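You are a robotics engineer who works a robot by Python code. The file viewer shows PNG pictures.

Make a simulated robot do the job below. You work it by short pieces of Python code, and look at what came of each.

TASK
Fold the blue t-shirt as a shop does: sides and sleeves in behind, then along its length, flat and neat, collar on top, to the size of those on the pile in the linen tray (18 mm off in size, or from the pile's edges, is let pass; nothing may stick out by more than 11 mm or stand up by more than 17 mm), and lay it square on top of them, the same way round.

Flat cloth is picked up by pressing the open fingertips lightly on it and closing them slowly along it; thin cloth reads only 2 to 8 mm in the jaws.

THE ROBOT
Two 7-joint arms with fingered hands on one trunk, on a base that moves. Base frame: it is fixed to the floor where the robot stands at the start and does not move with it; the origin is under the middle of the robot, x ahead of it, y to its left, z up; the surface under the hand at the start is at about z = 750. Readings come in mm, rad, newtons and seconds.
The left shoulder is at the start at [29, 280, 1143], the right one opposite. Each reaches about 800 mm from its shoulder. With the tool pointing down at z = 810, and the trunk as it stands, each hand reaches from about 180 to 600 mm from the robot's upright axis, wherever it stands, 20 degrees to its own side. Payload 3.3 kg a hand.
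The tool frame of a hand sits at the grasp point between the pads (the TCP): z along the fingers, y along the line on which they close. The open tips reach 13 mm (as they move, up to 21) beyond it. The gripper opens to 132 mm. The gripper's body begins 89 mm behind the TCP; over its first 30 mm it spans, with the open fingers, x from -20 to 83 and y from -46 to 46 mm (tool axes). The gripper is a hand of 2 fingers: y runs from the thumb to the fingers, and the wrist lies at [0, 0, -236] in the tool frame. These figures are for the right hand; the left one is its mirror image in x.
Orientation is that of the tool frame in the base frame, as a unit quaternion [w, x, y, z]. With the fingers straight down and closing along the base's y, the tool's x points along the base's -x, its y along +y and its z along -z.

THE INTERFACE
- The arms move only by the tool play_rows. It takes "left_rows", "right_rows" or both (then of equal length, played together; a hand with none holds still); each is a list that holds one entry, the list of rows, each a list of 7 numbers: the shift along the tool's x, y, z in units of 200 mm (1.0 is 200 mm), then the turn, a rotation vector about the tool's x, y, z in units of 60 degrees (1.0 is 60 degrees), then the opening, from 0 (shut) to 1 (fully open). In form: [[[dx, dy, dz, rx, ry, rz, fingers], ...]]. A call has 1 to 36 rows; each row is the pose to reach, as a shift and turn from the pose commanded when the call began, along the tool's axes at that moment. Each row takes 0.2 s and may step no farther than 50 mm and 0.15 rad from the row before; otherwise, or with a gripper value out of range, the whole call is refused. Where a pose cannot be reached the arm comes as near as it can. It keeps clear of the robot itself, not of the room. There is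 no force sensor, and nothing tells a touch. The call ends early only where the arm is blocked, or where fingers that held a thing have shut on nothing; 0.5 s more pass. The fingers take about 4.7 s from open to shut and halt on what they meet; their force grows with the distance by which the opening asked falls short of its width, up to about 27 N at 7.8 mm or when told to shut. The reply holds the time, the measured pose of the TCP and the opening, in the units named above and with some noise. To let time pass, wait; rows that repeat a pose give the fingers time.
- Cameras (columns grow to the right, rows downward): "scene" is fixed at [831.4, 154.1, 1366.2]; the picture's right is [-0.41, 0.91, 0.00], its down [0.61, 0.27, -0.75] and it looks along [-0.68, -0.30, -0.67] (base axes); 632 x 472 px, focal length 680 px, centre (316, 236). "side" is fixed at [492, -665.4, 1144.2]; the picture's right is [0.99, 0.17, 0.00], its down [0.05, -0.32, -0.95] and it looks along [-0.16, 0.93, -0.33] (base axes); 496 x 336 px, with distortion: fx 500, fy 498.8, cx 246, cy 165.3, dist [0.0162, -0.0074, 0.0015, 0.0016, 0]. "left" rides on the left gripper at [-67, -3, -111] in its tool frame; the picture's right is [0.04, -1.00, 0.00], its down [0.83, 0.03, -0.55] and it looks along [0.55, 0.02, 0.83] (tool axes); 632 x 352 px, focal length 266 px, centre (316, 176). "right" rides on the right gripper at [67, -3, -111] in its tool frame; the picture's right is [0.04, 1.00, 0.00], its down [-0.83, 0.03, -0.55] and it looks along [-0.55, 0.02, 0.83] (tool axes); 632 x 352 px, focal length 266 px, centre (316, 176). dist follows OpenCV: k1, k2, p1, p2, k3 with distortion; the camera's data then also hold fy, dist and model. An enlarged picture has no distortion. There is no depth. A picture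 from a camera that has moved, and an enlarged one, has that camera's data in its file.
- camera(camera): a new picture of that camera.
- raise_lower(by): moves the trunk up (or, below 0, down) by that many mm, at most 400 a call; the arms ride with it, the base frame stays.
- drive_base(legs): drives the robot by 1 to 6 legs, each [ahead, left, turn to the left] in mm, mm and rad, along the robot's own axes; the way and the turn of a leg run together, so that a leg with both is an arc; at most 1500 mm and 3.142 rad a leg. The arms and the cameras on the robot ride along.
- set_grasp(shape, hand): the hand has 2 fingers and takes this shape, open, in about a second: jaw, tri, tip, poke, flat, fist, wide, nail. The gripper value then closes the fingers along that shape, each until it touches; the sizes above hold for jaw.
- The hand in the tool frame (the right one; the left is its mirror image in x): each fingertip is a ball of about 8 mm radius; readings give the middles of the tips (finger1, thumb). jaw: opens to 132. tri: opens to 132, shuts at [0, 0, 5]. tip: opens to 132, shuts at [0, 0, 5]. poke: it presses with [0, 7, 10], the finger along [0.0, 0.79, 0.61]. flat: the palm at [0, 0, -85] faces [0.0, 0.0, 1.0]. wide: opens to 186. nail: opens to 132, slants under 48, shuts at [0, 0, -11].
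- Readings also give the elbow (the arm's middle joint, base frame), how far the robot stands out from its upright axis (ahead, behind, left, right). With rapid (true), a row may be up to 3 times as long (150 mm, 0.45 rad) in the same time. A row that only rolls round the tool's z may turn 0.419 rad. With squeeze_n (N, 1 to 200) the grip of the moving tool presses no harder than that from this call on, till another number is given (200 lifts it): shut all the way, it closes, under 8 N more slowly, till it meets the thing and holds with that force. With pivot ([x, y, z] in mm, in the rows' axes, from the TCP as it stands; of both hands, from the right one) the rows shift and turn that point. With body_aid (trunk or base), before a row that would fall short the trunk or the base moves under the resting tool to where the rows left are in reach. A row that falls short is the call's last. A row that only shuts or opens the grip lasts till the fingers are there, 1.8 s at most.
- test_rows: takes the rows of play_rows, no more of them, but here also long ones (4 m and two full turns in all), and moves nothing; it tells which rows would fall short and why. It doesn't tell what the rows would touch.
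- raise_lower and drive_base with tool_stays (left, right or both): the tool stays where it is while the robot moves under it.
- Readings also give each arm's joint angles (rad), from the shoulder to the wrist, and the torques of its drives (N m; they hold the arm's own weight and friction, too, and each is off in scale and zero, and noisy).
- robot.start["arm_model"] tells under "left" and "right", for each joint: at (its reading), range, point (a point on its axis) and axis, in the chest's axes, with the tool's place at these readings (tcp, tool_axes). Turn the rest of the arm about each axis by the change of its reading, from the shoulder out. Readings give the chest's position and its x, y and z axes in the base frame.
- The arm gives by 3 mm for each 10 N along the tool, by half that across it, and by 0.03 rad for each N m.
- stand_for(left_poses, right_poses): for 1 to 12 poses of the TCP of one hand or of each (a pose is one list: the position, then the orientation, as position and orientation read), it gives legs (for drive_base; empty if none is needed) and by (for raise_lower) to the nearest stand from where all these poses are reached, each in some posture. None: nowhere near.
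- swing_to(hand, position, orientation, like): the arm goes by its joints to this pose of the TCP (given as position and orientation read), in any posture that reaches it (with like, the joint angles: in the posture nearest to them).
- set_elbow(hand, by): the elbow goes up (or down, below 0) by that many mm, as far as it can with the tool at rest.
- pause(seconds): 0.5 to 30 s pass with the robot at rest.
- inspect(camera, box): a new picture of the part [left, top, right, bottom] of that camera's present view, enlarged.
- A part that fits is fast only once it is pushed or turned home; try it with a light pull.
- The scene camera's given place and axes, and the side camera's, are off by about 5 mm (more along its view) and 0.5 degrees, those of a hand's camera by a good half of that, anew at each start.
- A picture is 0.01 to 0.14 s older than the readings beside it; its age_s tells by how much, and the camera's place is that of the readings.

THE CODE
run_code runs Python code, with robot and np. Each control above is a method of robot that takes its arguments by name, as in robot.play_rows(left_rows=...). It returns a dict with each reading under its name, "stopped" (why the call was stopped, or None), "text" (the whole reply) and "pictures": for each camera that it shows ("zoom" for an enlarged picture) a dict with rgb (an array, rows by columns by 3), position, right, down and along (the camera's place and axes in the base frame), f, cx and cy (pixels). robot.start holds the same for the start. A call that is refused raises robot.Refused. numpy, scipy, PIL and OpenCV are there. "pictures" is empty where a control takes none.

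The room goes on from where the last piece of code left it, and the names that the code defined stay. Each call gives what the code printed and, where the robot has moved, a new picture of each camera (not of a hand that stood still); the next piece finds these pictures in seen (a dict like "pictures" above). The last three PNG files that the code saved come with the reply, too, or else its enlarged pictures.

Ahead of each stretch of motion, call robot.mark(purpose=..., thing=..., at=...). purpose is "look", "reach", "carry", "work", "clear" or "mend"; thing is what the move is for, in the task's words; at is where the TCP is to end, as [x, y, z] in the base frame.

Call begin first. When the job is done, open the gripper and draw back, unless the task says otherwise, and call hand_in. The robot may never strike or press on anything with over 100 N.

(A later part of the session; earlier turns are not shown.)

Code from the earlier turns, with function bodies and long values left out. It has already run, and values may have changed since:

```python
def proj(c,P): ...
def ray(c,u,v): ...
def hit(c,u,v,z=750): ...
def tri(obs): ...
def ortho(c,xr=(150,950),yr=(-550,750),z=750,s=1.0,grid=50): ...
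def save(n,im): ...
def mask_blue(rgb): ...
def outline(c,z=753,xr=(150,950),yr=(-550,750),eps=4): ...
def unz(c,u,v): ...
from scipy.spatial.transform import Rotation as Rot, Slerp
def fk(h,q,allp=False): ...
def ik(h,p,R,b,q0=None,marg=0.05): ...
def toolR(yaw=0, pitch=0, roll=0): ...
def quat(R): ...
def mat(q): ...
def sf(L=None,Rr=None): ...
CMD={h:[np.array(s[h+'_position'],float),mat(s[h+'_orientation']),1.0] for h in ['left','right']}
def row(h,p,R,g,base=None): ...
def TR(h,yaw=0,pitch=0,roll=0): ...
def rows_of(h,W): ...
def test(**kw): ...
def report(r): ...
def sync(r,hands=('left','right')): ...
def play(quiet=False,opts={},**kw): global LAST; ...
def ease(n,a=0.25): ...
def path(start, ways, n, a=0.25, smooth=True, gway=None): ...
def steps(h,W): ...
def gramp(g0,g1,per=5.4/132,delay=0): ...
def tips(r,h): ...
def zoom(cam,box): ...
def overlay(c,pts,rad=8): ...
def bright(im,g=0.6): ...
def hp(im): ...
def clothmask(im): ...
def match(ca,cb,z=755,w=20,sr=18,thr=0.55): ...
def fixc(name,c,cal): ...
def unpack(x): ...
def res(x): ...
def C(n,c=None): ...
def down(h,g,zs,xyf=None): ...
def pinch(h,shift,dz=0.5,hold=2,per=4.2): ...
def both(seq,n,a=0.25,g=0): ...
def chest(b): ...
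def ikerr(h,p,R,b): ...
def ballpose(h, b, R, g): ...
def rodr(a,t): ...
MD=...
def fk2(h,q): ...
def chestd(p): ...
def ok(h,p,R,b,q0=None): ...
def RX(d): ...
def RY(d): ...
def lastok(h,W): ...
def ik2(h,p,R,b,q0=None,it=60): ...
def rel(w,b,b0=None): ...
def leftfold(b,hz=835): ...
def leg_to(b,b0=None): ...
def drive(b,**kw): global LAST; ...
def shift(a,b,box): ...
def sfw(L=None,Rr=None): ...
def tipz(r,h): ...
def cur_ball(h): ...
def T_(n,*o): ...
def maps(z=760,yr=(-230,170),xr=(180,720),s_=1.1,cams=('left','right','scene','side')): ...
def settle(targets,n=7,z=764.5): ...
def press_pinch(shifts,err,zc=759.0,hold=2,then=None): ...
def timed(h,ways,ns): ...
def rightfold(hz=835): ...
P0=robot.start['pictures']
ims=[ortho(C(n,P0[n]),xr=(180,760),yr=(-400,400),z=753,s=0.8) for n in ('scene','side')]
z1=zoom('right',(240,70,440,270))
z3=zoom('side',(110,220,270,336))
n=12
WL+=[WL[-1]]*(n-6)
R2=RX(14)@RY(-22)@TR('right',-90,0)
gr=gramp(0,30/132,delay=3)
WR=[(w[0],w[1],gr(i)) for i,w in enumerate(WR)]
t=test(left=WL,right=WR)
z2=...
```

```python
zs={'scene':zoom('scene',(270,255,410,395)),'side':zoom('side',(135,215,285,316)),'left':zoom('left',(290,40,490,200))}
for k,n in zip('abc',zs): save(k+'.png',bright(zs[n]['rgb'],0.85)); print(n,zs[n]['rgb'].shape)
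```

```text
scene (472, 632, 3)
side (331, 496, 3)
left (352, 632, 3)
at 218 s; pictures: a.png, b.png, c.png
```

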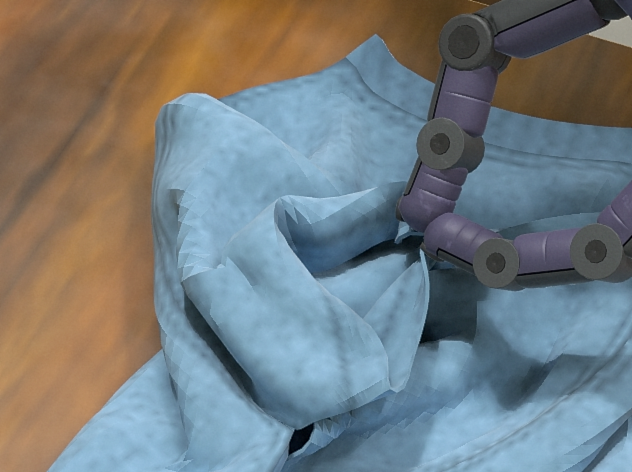

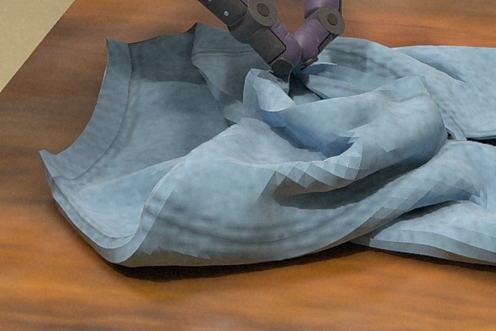

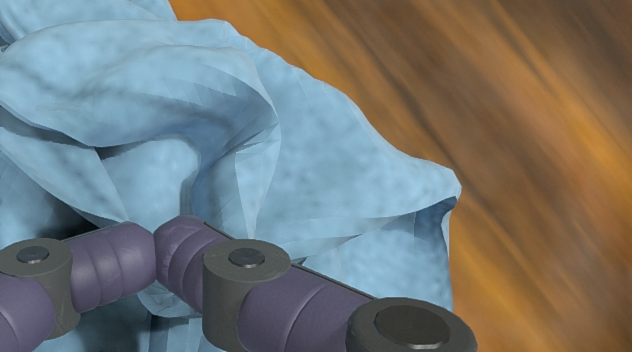

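```python
Z={n:C(n,zs[n]) for n in zs}
def epi(n1,uv,zz=(755,765,775,785,795,805)):
    for z in zz:
        P=hit(Z[n1],*uv,z=z)
        print(np.round(P),{n:np.round(proj(Z[n],P)) for n in Z if n!=n1})
epi('scene',(190,96));print()
epi('scene',(283,198));print()
epi('left',(458,190));print()
epi('scene',(377,37),zz=(752,760,770,780));print()
epi('side',(185,157));print()
epi('side',(245,120));print()
```

```text
[ 284. -107.  755.] {'side': array([ 87., 270.]), 'left': array([462., 257.])}
[ 293. -102.  765.] {'side': array([109., 245.]), 'left': array([461., 235.])}
[302. -98. 775.] {'side': array([132., 221.]), 'left': array([459., 211.])}
[310. -94. 785.] {'side': array([155., 197.]), 'left': array([458., 183.])}
[319. -90. 795.] {'side': array([178., 172.]), 'left': array([457., 153.])}
[328. -85. 805.] {'side': array([201., 148.]), 'left': array([455., 118.])}

[317. -54. 755.] {'side': array([197., 211.]), 'left': array([316., 261.])}
[325. -51. 765.] {'side': array([217., 189.]), 'left': array([310., 237.])}
[334. -48. 775.] {'side': array([237., 167.]), 'left': array([303., 210.])}
[342. -44. 785.] {'side': array([257., 144.]), 'left': array([295., 180.])}
[350. -41. 795.] {'side': array([277., 122.]), 'left': array([286., 146.])}
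[359. -37. 805.] {'side': array([297., 100.]), 'left': array([276., 108.])}

[ 304. -126.  755.] {'scene': array([120., 116.]), 'side': array([118., 302.])}
[ 305. -115.  765.] {'scene': array([145., 109.]), 'side': array([130., 265.])}
[ 307. -103.  775.] {'scene': array([170., 102.]), 'side': array([141., 229.])}
[309. -92. 785.] {'scene': array([196.,  95.]), 'side': array([152., 194.])}
[311. -81. 795.] {'scene': array([223.,  87.]), 'side': array([164., 159.])}
[312. -69. 805.] {'scene': array([251.,  80.]), 'side': array([174., 126.])}

[222. -55. 752.] {'side': array([ -6., 197.]), 'left': array([481., 481.])}
[230. -52. 760.] {'side': array([ 12., 180.]), 'left': array([481., 468.])}
[240. -49. 770.] {'side': array([ 34., 158.]), 'left': array([480., 451.])}
[250. -45. 780.] {'side': array([ 57., 137.]), 'left': array([480., 432.])}

[299. -10. 755.] {'scene': array([415., 201.]), 'left': array([260., 380.])}
[304. -27. 765.] {'scene': array([368., 178.]), 'left': array([301., 331.])}
[309. -44. 775.] {'scene': array([320., 154.]), 'left': array([344., 280.])}
[314. -60. 785.] {'scene': array([272., 130.]), 'left': array([388., 228.])}
[319. -77. 795.] {'scene': array([223., 106.]), 'left': array([434., 174.])}
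[324. -94. 805.] {'scene': array([173.,  81.]), 'left': array([481., 117.])}

[318.  29. 755.] {'scene': array([503., 273.]), 'left': array([128., 408.])}
[323.  12. 765.] {'scene': array([452., 248.]), 'left': array([173., 356.])}
[327.  -6. 775.] {'scene': array([401., 222.]), 'left': array([220., 301.])}
[332. -24. 785.] {'scene': array([350., 196.]), 'left': array([269., 244.])}
[336. -41. 795.] {'scene': array([297., 169.]), 'left': array([319., 186.])}
[341. -59. 805.] {'scene': array([245., 142.]), 'left': array([371., 125.])}
at 218 s; pictures: none, as the robot has not moved
```

```python
zs={'scene':zoom('scene',(330,270,490,420)),'side':zoom('side',(150,205,290,285)),'left':zoom('left',(100,60,400,352))}
for k,n in zip('abc',zs): save(k+'.png',bright(zs[n]['rgb'],0.75))
Z={n:C(n,zs[n]) for n in zs}
```

```text
at 218 s; pictures: a.png, b.png, c.png
```

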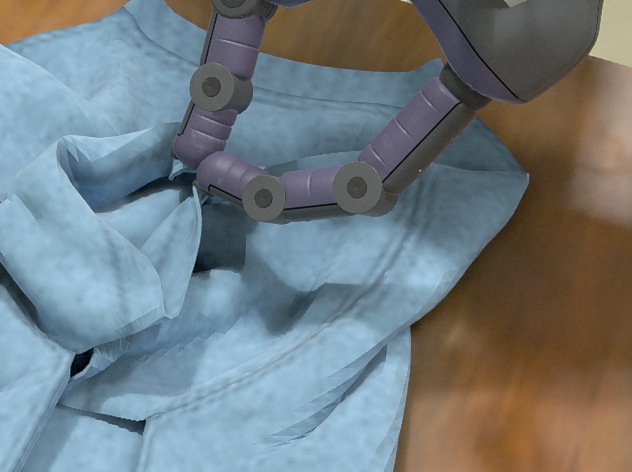

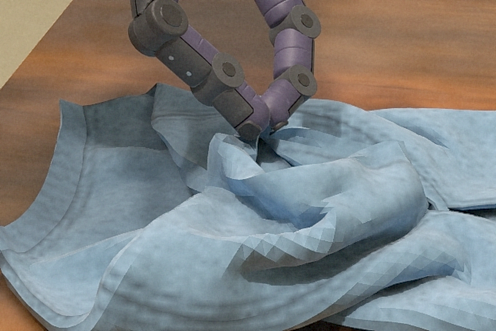

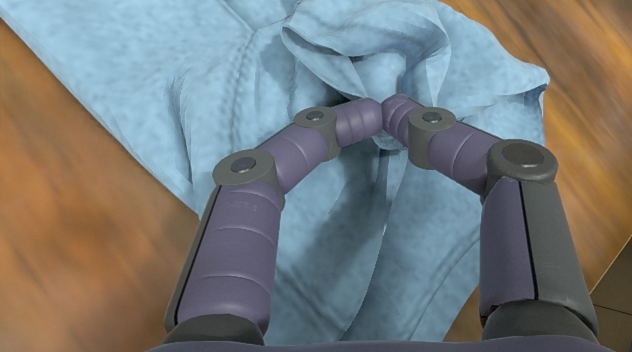

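```python
epi('side',(152,124),zz=(755,760,765,770,775,780));print()
epi('side',(156,86),zz=(755,760,765,770,775,780));print()
epi('side',(185,178),zz=(755,760,765,770,775,780));print()
epi('side',(62,102),zz=(755,760,765,770,775,780));print()
epi('scene',(529,175),zz=(755,760,765,770,775,780));print()
epi('scene',(62,404),zz=(755,760,765,770,775,780));print()
```

```text
[275.  87. 755.] {'scene': array([451., 176.]), 'left': array([327., 350.])}
[278.  77. 760.] {'scene': array([426., 164.]), 'left': array([342., 333.])}
[281.  68. 765.] {'scene': array([401., 153.]), 'left': array([356., 315.])}
[284.  58. 770.] {'scene': array([376., 141.]), 'left': array([371., 297.])}
[287.  49. 775.] {'scene': array([351., 130.]), 'left': array([386., 279.])}
[289.  39. 780.] {'scene': array([325., 118.]), 'left': array([401., 261.])}

[266. 128. 755.] {'scene': array([566., 193.]), 'left': array([260., 446.])}
[269. 118. 760.] {'scene': array([540., 181.]), 'left': array([277., 427.])}
[272. 108. 765.] {'scene': array([513., 169.]), 'left': array([293., 407.])}
[275.  98. 770.] {'scene': array([487., 157.]), 'left': array([310., 386.])}
[278.  88. 775.] {'scene': array([460., 145.]), 'left': array([327., 366.])}
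[281.  78. 780.] {'scene': array([433., 133.]), 'left': array([344., 345.])}

[305.  37. 755.] {'scene': array([301., 189.]), 'left': array([371., 229.])}
[307.  28. 760.] {'scene': array([277., 178.]), 'left': array([383., 214.])}
[310.  19. 765.] {'scene': array([254., 166.]), 'left': array([396., 199.])}
[312.  10. 770.] {'scene': array([230., 154.]), 'left': array([409., 184.])}
[315.   1. 775.] {'scene': array([206., 142.]), 'left': array([422., 169.])}
[317.  -8. 780.] {'scene': array([182., 131.]), 'left': array([436., 153.])}

[225. 102. 755.] {'scene': array([524.,  98.]), 'left': array([367., 470.])}
[228.  92. 760.] {'scene': array([499.,  88.]), 'left': array([382., 451.])}
[232.  83. 765.] {'scene': array([474.,  77.]), 'left': array([397., 432.])}
[235.  73. 770.] {'scene': array([449.,  67.]), 'left': array([413., 413.])}
[239.  63. 775.] {'scene': array([424.,  57.]), 'left': array([428., 393.])}
[242.  53. 780.] {'scene': array([398.,  46.]), 'left': array([444., 374.])}

[263. 114. 755.] {'side': array([143.,  98.]), 'left': array([294., 421.])}
[268. 114. 760.] {'side': array([151.,  90.]), 'left': array([287., 420.])}
[272. 114. 765.] {'side': array([160.,  81.]), 'left': array([280., 418.])}
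[277. 115. 770.] {'side': array([169.,  72.]), 'left': array([272., 416.])}
[282. 115. 775.] {'side': array([178.,  64.]), 'left': array([263., 415.])}
[286. 115. 780.] {'side': array([187.,  55.]), 'left': array([254., 413.])}

[430.  -7. 755.] {'side': array([445., 254.]), 'left': array([301.,   9.])}
[433.  -6. 760.] {'side': array([453., 242.]), 'left': array([296.,  -0.])}
[436.  -5. 765.] {'side': array([462., 231.]), 'left': array([290., -10.])}
[440.  -3. 770.] {'side': array([470., 220.]), 'left': array([285., -20.])}
[443.  -2. 775.] {'side': array([478., 208.]), 'left': array([279., -30.])}
[446.  -1. 780.] {'side': array([487., 197.]), 'left': array([272., -42.])}
at 218 s; pictures: none, as the robot has not moved
```

```python
g=0
for name,R in [('y0 rx20',RX(20)@TR('right',0,0)),('y0 rx15 p-10',RX(15)@TR('right',0,-10)),('y20',RX(15)@TR('right',20,0)),('y-30',RX(20)@TR('right',-30,0)),('y-60',RX(25)@TR('right',-60,0)),('y-90',RX(25)@TR('right',-90,0)),('y-90 ry',RX(25)@RY(-12)@TR('right',-90,0)),('y-180',RX(15)@TR('right',-170,0)),('y45 p25',TR('right',45,25))]:
    W=path(CMD['right'],[ballpose('right',[450,-130,850],Slerp([0,1],Rot.from_matrix([CMD['right'][1],R]))(0.55).as_matrix(),0.1),ballpose('right',[275,-80,800],R,0),ballpose('right',[272,-72,761],R,0),ballpose('right',[245,-82,761],R,0)],30)
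    print(name,steps('right',W),test(right=W)[:420]);print()
```

```text
y0 rx20 [25.79  0.08] every row is in reach
right fingertips at the last pose, as now bent (base frame): [[245.0, -104.0, 752.0], [245.0, -61.0, 768.0]]

y0 rx15 p-10 [25.646  0.082] every row is in reach
right fingertips at the last pose, as now bent (base frame): [[245.0, -105.0, 754.0], [245.0, -60.0, 766.0]]

y20 [25.085  0.095] every row is in reach
right fingertips at the last pose, as now bent (base frame): [[253.0, -104.0, 755.0], [237.0, -62.0, 766.0]]

y-30 [26.172  0.058] every row is in reach
right fingertips at the last pose, as now bent (base frame): [[233.0, -101.0, 754.0], [256.0, -64.0, 767.0]]

y-60 [26.17   0.034] every row is in reach
right fingertips at the last pose, as now bent (base frame): [[225.0, -93.0, 755.0], [265.0, -72.0, 765.0]]

y-90 [2.6167e+01 2.3000e-02] every row is in reach
right fingertips at the last pose, as now bent (base frame): [[222.0, -83.0, 760.0], [268.0, -83.0, 760.0]]

y-90 ry [2.6223e+01 1.4000e-02] right hand would fall short: row 22, 23, 24, 27, 28, 29, 30 (row 22: the arm would meet the robot's body; short by 13.0 mm and 0.017 rad; the last pose is in reach with the trunk moved by 50.0 mm; with body_aid the robot looks for a place from which the rows are in reach)
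right fingertips at the last pose, as now bent (base frame): [[222.0, -81.0, 756.0], [267.0, -85.0, 765.0]]

y-180 [26.152  0.073] every row is in reach
right fingertips at the last pose, as now bent (base frame): [[241.0, -61.0, 766.0], [249.0, -105.0, 754.0]]

y45 p25 [29.088  0.115] right hand would fall short: row 21, 22, 23, 24, 25, 26, 27, 28, 29, 30 (row 21: the arm would meet the robot's body; short by 6.0 mm and 0.035 rad; the last pose is in reach with the trunk moved by 100.0 mm; with body_aid the robot looks for a place from which the rows are in reach)
right fingertips at the last pose, as now bent (base frame): [[261.0, -99.0, 760.0], [229.0, -66.0, 760.0]]
at 218 s; pictures: scene, side
```

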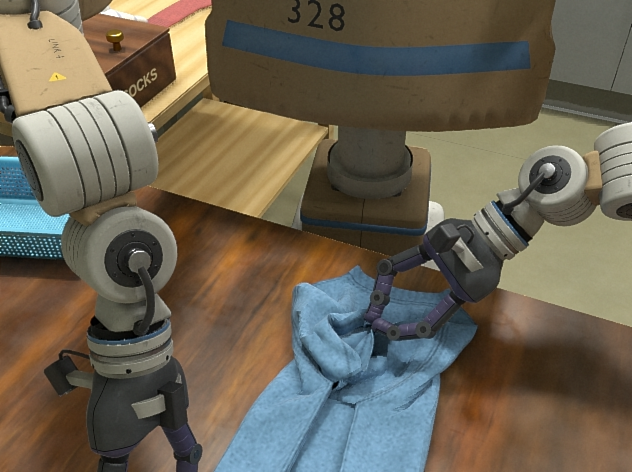

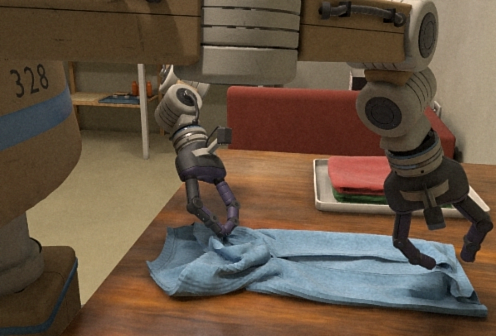

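```python
R=RX(10)@TR('right',-10,0)
mid=Slerp([0,1],Rot.from_matrix([CMD['right'][1],R]))(0.55).as_matrix()
W=path(CMD['right'],[ballpose('right',[450,-125,850],mid,0),ballpose('right',[295,-115,835],R,0),ballpose('right',[262,-90,805],R,0)],16,gway=gramp(30/132,0))
W2=W+path(W[-1],[ballpose('right',[280,-80,762],R,0),ballpose('right',[240,-90,762],R,0)],8)
t=test(right=W2);print(steps('right',W),t)
if 'every row' in t:
    robot.mark(purpose='reach',thing='blue t-shirt, right shoulder',at=[262,-90,810])
    r=play(right=W)
    pp=maps(z=756,xr=(180,480),yr=(-180,140),s_=1.7)
    save('c.png',bright(zoom('right',(160,60,480,260))['rgb'],0.7))
```

```text
[36.947  0.134] every row is in reach
right fingertips at the last pose, as now bent (base frame): [[236.0, -113.0, 757.0], [244.0, -68.0, 765.0]]
left [345.8  16.1 803. ] err [ 0.1 -0.9 -0.2] rot [-0.002 -0.002 -0.003] w 8.2 [[-0.5, 3.7, 0.4], [0.1, -7.3, 3.2]] q [1.442, 0.684, -2.136, 2.22, -0.073, -0.522, -2.991] tq [11.92, 0.45, 5.93, 2.61, 0.92, 0.16, -0.11] elb [181.0, 389.0, 1086.0]
right [261.9 -91.1 809.8] err [-0.1 -0.2 -0.1] rot [-0.004 -0.002 -0.005] w 0.0 [[-0.5, 6.8, 5.3], [-0.1, -7.8, 4.3]] q [1.731, -0.03, -1.819, 2.26, -1.203, -0.209, -0.457] tq [9.99, 1.4, 4.64, 1.17, -0.04, -0.25, -0.15] elb [407.0, -265.0, 1169.0]
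t 221.9 stopped None base [34.1, -106.8, 0.253] chest [50.2, -104.4, 1141.5] [0.9667, 0.2515, -0.0461]
at 222 s; pictures: scene, right, side, a.png, b.png, c.png
```

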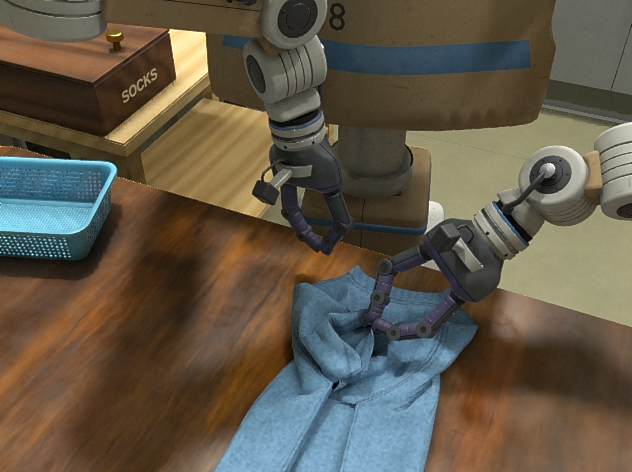

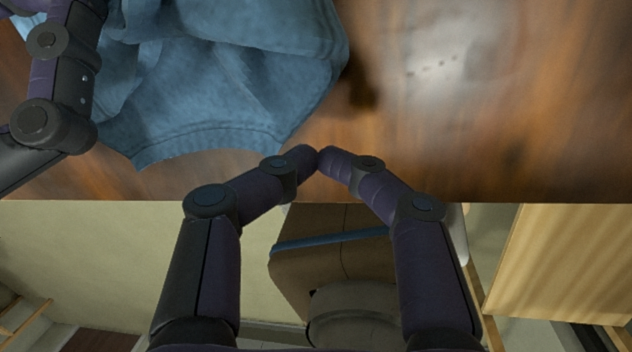

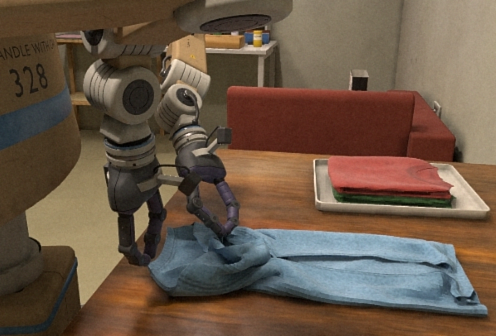

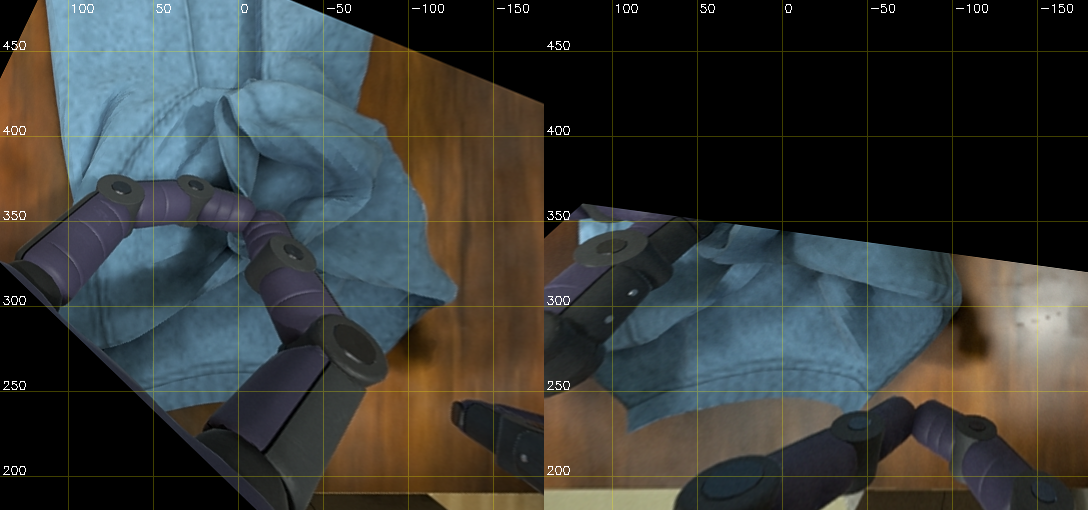

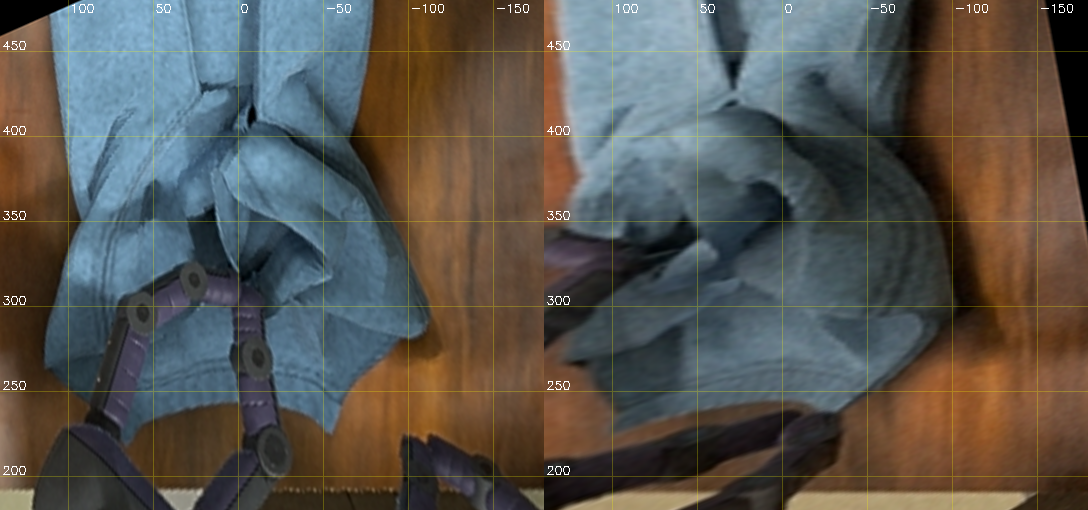

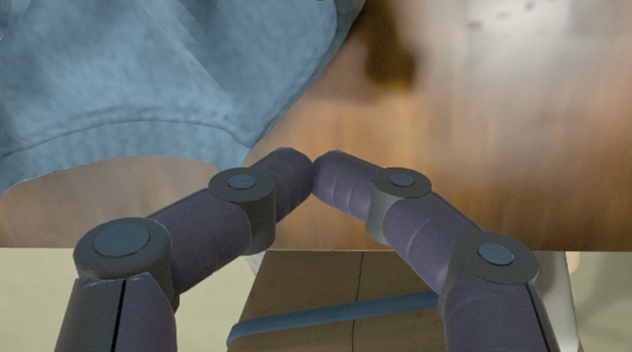

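```python
R=CMD['right'][1]
WR=path(CMD['right'],[ballpose('right',[284,-76,788],R,0),ballpose('right',[287,-74,770],R,0),ballpose('right',[286,-74,761],R,0)],7,a=0.3)
WR+=path(WR[-1],[ballpose('right',[253,-88,761],R,0)],7)
RL=RX(-21)@TR('left',-35,30)
WL=[tuple(CMD['left'])]*7+path(CMD['left'],[ballpose('left',[326,14,803],RL,0)],7)
t=test(left=WL,right=WR);print(steps('right',WR),t)
if 'every row' in t:
    robot.mark(purpose='work',thing='blue t-shirt, right shoulder',at=[253,-89,766])
    r=play(left=WL,right=WR)
    pp=maps(z=756,xr=(180,480),yr=(-180,140),s_=1.7)
    save('c.png',bright(zoom('side',(110,200,300,326))['rgb'],0.75))
```

```text
[12.476  0.   ] every row is in reach
left fingertips at the last pose, as now bent (base frame): [[327.0, 18.0, 805.0], [321.0, 8.0, 807.0]]
right fingertips at the last pose, as now bent (base frame): [[252.0, -94.0, 759.0], [254.0, -81.0, 763.0]]
left [323.8  15.9 806.7] err [-0.2 -1.   0.2] rot [-0.003 -0.004  0.002] w 8.2 [[-0.5, 3.7, 0.4], [0.1, -7.3, 3.2]] q [1.522, 0.658, -2.142, 2.292, -0.213, -0.553, -2.84] tq [12.08, -0.01, 6.15, 2.29, 0.72, 0.04, -0.08] elb [190.0, 385.0, 1104.0]
right [252.6 -89.2 765.2] err [-0.4 -0.3 -0.7] rot [-0.002 -0.003 -0.003] w 0.0 [[0.0, 5.6, 3.9], [-0.1, -5.4, 4.5]] q [1.599, -0.068, -1.918, 2.183, -1.182, -0.349, -0.515] tq [9.6, -0.11, 4.48, 1.7, -0.07, -0.02, -0.09] elb [404.0, -255.0, 1128.0]
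t 225.0 stopped None base [34.1, -106.8, 0.253] chest [50.1, -104.4, 1141.5] [0.9668, 0.2515, -0.046]
at 226 s; pictures: scene, right, left, side, a.png, b.png, c.png
```

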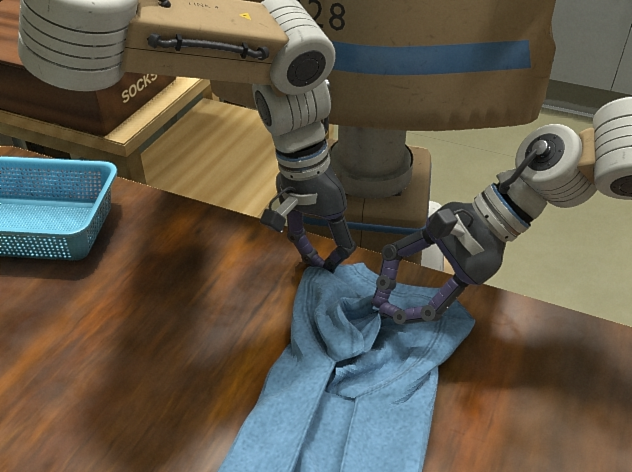

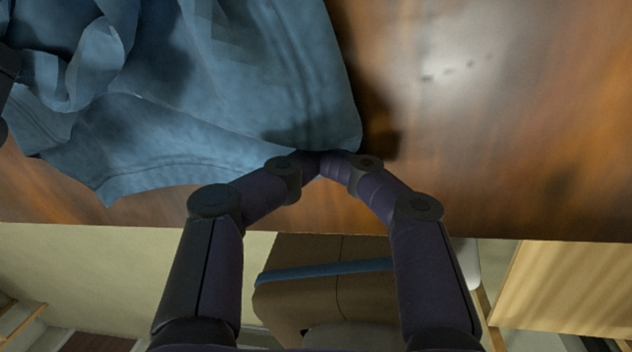

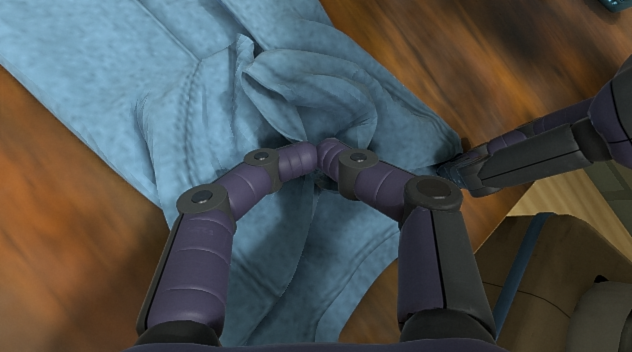

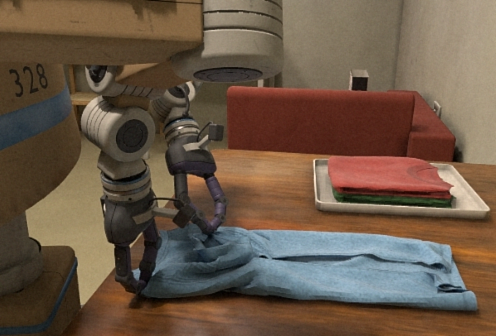

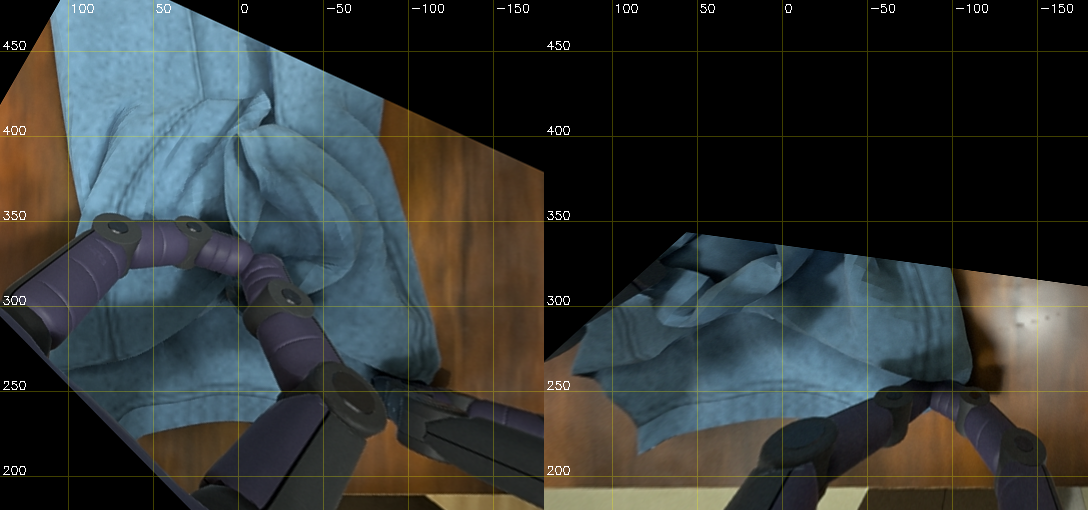

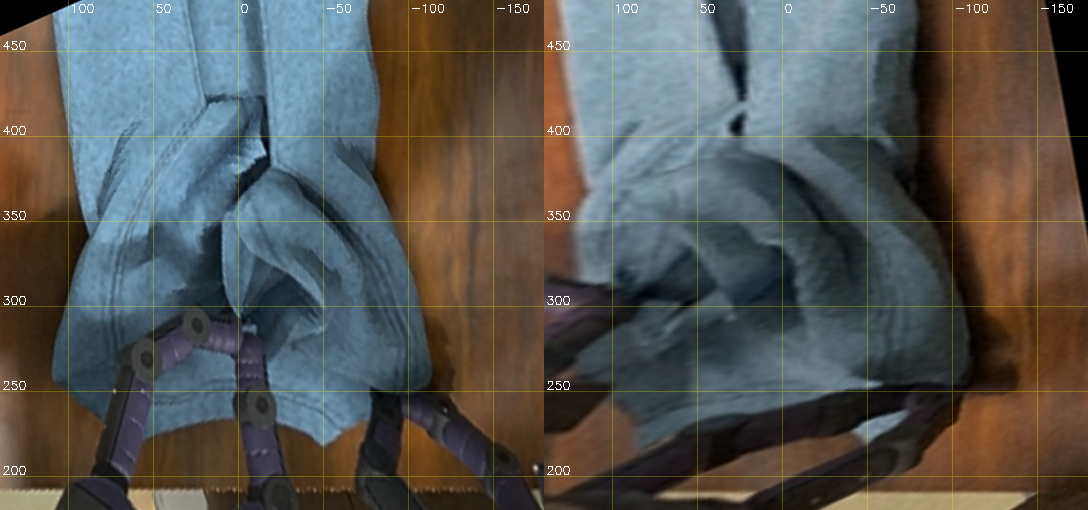

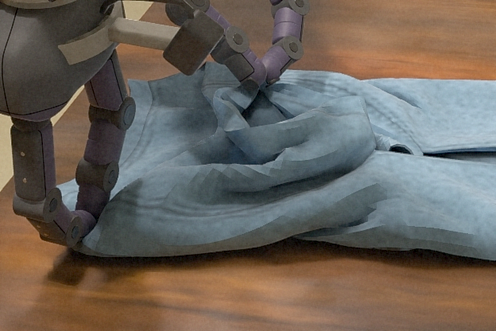

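```python
RL=RX(-27)@TR('left',-33,27)
WL=path(CMD['left'],[ballpose('left',[318,48,797],RL,0)],7)
t=test(left=WL);print(steps('left',WL),t)
if 'every row' in t:
    robot.mark(purpose='work',thing='blue t-shirt, right sleeve',at=[316,51,800])
    r=play(left=WL)
    pp=maps(z=765,xr=(180,480),yr=(-180,140),s_=1.7)
    save('c.png',bright(zoom('side',(110,200,300,326))['rgb'],0.75))
```

```text
[6.791 0.018] every row is in reach
left fingertips at the last pose, as now bent (base frame): [[319.0, 53.0, 798.0], [313.0, 42.0, 801.0]]
left [316.2  50.3 800.1] err [ 0.1 -0.8 -0.3] rot [ 0.004 -0.002 -0.004] w 8.2 [[-0.5, 3.7, 0.4], [0.1, -7.3, 3.2]] q [1.52, 0.82, -2.189, 2.26, -0.157, -0.353, -2.923] tq [11.25, 0.3, 5.88, 2.48, 0.89, 0.18, -0.08] elb [152.0, 414.0, 1105.0]
right [252.8 -89.3 765.1] err [-0.2 -0.4 -0.8] rot [-0.002 -0.003 -0.003] w 0.0 [[0.0, 5.6, 3.9], [-0.1, -5.4, 4.5]] q [1.599, -0.068, -1.918, 2.183, -1.182, -0.347, -0.517] tq [10.49, 0.55, 4.79, 1.93, -0.16, 0.05, -0.05] elb [404.0, -255.0, 1127.0]
t 227.3 stopped None base [34.1, -106.8, 0.253] chest [50.0, -104.2, 1141.2] [0.9668, 0.2515, -0.0461]
at 227 s; pictures: scene, left, side, a.png, b.png, c.png
```

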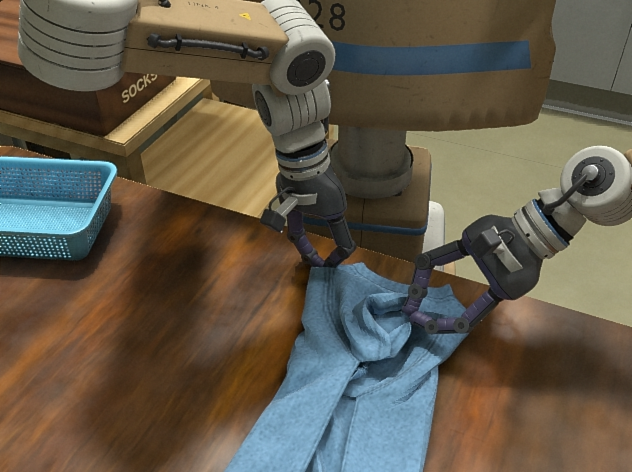

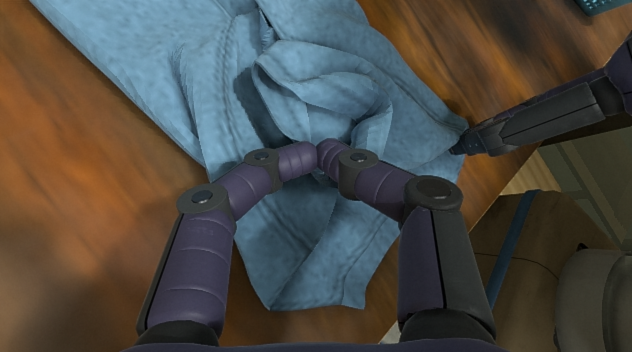

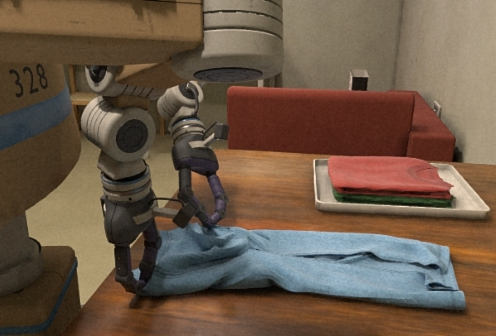

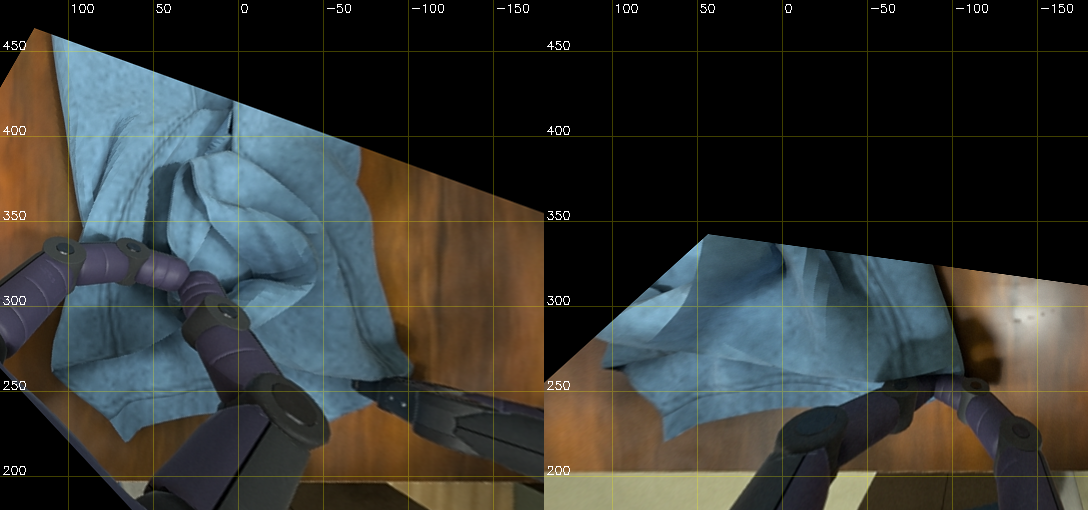

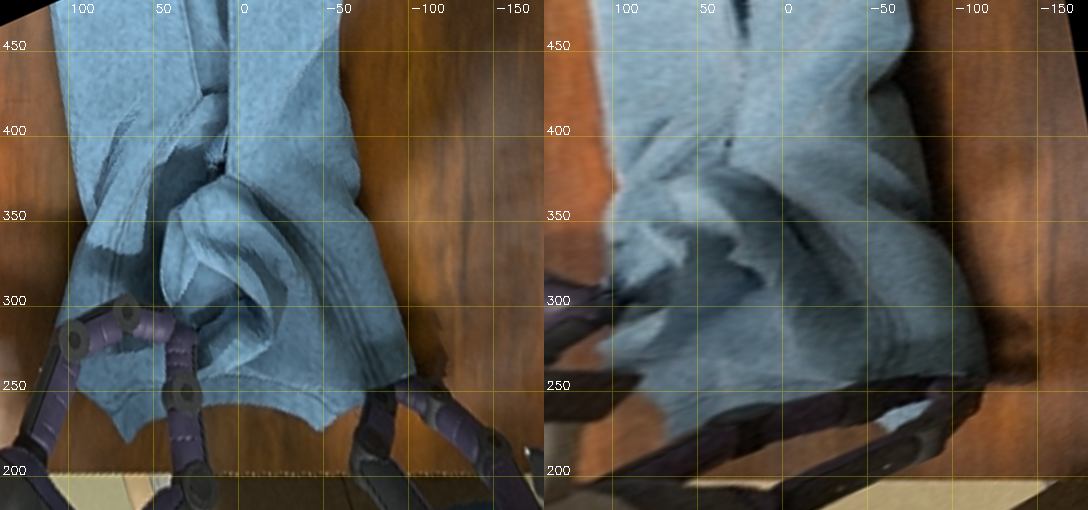

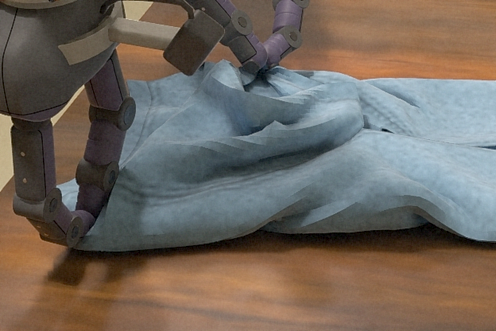

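```python
RL=CMD['left'][1]
RS=RX(-25)@TR('left',90,0)
Rm=Slerp([0,1],Rot.from_matrix([RL,RS]))
WL=path(CMD['left'],[ballpose('left',[320,42,796],RL,0)],5,gway=gramp(0,28/132))
WL+=path(WL[-1],[ballpose('left',[325,55,828],Rm(0.1).as_matrix(),34/132),ballpose('left',[330,45,850],Rm(0.5).as_matrix(),42/132),ballpose('left',[335,20,845],RS,50/132)],21,a=0.2)
t=test(left=WL);print(steps('left',WL),t)
if 'every row' in t:
    robot.mark(purpose='reach',thing='blue t-shirt, right sleeve',at=[335,22,850])
    r=play(left=WL)
    pp=maps(z=765,xr=(180,520),yr=(-180,140),s_=1.7)
    save('c.png',bright(zoom('side',(110,200,300,326))['rgb'],0.75))
```

```text
[14.203  0.129] every row is in reach
left fingertips at the last pose, as now bent (base frame): [[331.0, 21.0, 849.0], [343.0, 20.0, 847.0]]
left [335.2  21.4 849.3] err [ 0.2 -0.7 -0.2] rot [-0.004  0.001 -0.   ] w 49.0 [[-0.1, 32.5, 5.5], [0.3, -32.9, 5.0]] q [1.862, 0.374, -1.97, 1.984, -0.766, 0.183, -0.185] tq [13.28, 0.85, 6.94, -0.52, 0.52, 0.14, -0.22] elb [241.0, 318.0, 1198.0]
right [252.9 -89.5 765.1] err [-0.1 -0.6 -0.8] rot [-0.002 -0.003 -0.003] w 0.0 [[0.0, 5.6, 3.9], [-0.1, -5.4, 4.5]] q [1.602, -0.07, -1.915, 2.185, -1.185, -0.346, -0.511] tq [10.02, 0.5, 4.56, 1.5, -0.07, -0.05, -0.11] elb [404.0, -255.0, 1127.0]
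t 233.2 stopped None base [34.1, -106.8, 0.253] chest [50.7, -104.7, 1140.2] [0.9667, 0.2515, -0.0468]
at 233 s; pictures: scene, left, side, a.png, b.png, c.png
```

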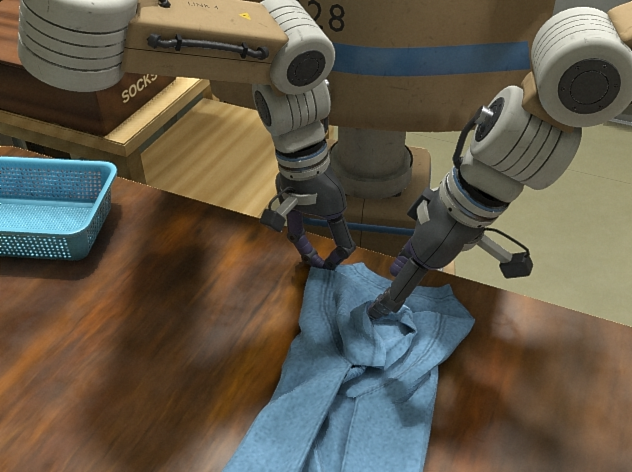

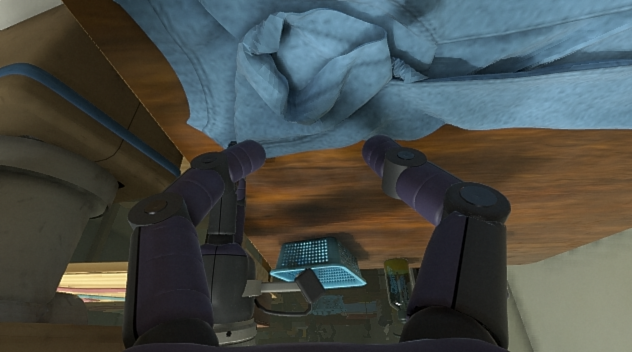

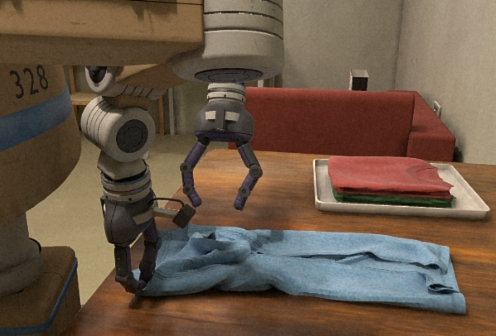

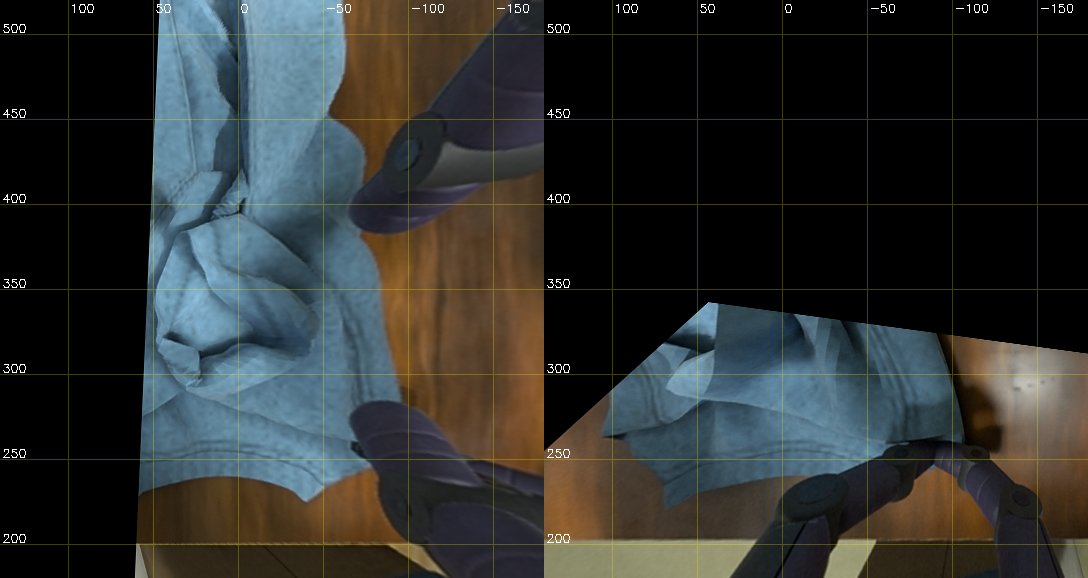

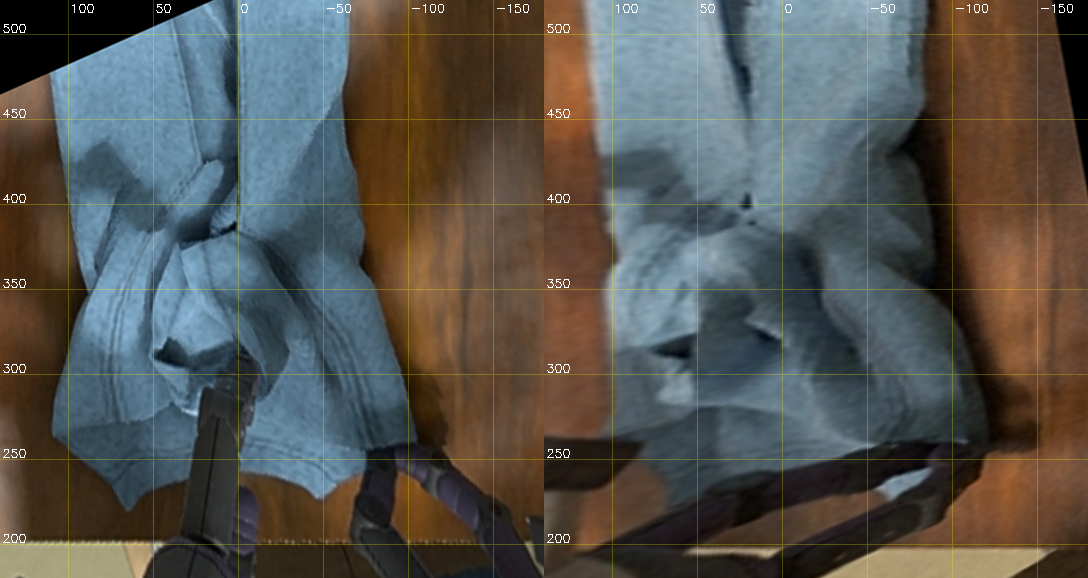

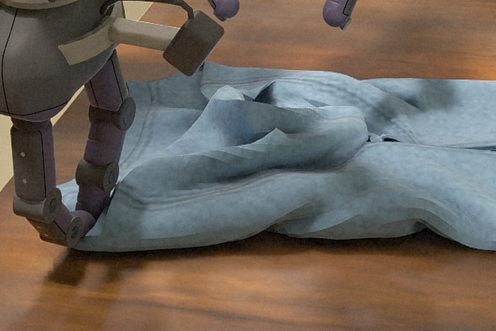

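```python
zs={'scene':zoom('scene',(300,265,450,395)),'side':zoom('side',(160,215,270,290)),'left':zoom('left',(200,0,460,150))}
for k,n in zip('abc',zs): save(k+'.png',bright(zs[n]['rgb'],0.75))
Z={n:C(n,zs[n]) for n in zs}
```

```text
at 233 s; pictures: a.png, b.png, c.png
```

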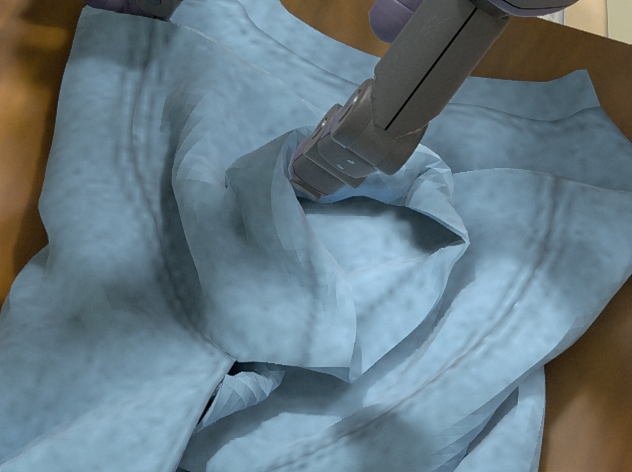

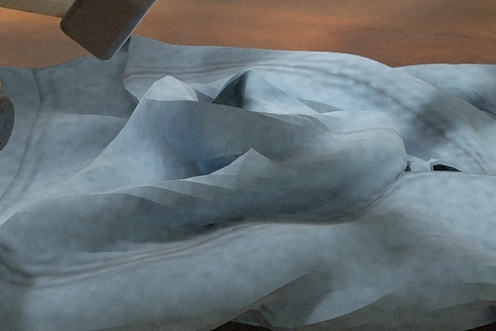

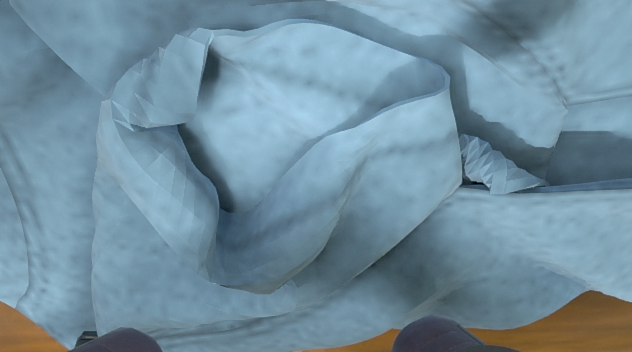

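```python
def RZ(d): return Rot.from_euler('z',d,degrees=True).as_matrix()
R0=CMD['right'][1];RP=RZ(15)@RX(22)@TR('right',-90,0)
sl=Slerp([0,1],Rot.from_matrix([R0,RP]))
WR=timed('right',[ballpose('right',[246,-92,775],R0,0),ballpose('right',[270,-95,805],sl(0.35).as_matrix(),0),ballpose('right',[330,-70,795],RP,0),ballpose('right',[334,-63,766],RP,0)],[3,5,10,5])
gr=gramp(0,98/132,delay=2);WR=[(w[0],w[1],gr(i)) for i,w in enumerate(WR)]
RS=RZ(12)@RX(-22)@TR('left',90,0)
WL=[tuple(CMD['left'])]*15+path(CMD['left'],[ballpose('left',[319,-28,815],RS,40/132)],8)
WL2=path(WL[-1],[ballpose('left',[318,-36,790],RS,40/132),ballpose('left',[318,-36,768],RS,40/132),ballpose('left',[340,82,768],RS,40/132)],12)
t=test(left=WL+WL2,right=WR+[WR[-1]]*12);print(steps('right',WR),t)
if 'every row' in t:
    robot.mark(purpose='reach',thing='blue t-shirt, right flap and sleeve',at=[334,-65,770])
    r=play(left=WL,right=WR)
    print(tips(r,'right'))
    pp=maps(z=765,xr=(180,520),yr=(-180,140),s_=1.7)
    save('c.png',bright(zoom('side',(110,200,300,326))['rgb'],0.75))
```

```text
[12.024  0.102] every row is in reach
left fingertips at the last pose, as now bent (base frame): [[308.0, 74.0, 768.0], [373.0, 88.0, 768.0]]
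right fingertips at the last pose, as now bent (base frame): [[329.0, -65.0, 766.0], [339.0, -63.0, 766.0]]
left [319.3 -26.9 819.9] err [ 0.7 -0.7  0.3] rot [-0.003  0.001  0.004] w 40.1 [[-0.2, 28.0, 5.0], [0.0, -28.8, 4.8]] q [1.778, 0.185, -1.944, 2.035, -0.815, -0.084, 0.187] tq [13.96, 1.07, 6.54, -0.3, 0.37, 0.0, -0.2] elb [268.0, 269.0, 1180.0]
right [334.4 -66.  770. ] err [-0.1 -1.2 -0.6] rot [-0.003 -0.002  0.005] w 95.5 [[0.2, 57.1, 5.0], [0.5, -57.0, 5.1]] q [1.475, 0.307, -1.787, 1.983, -0.995, -0.243, -0.005] tq [11.7, -0.36, 5.47, 1.69, 0.37, -0.09, -0.07] elb [425.0, -361.0, 1097.0]
t 238.8 stopped None base [34.1, -106.8, 0.253] chest [51.0, -105.6, 1142.2] [0.9667, 0.2516, -0.0463]
[array([278.88575865, -79.45055   , 765.2353687 ]), array([389.0084202 , -49.58589852, 765.12581132])]
at 239 s; pictures: scene, right, left, side, a.png, b.png, c.png
```

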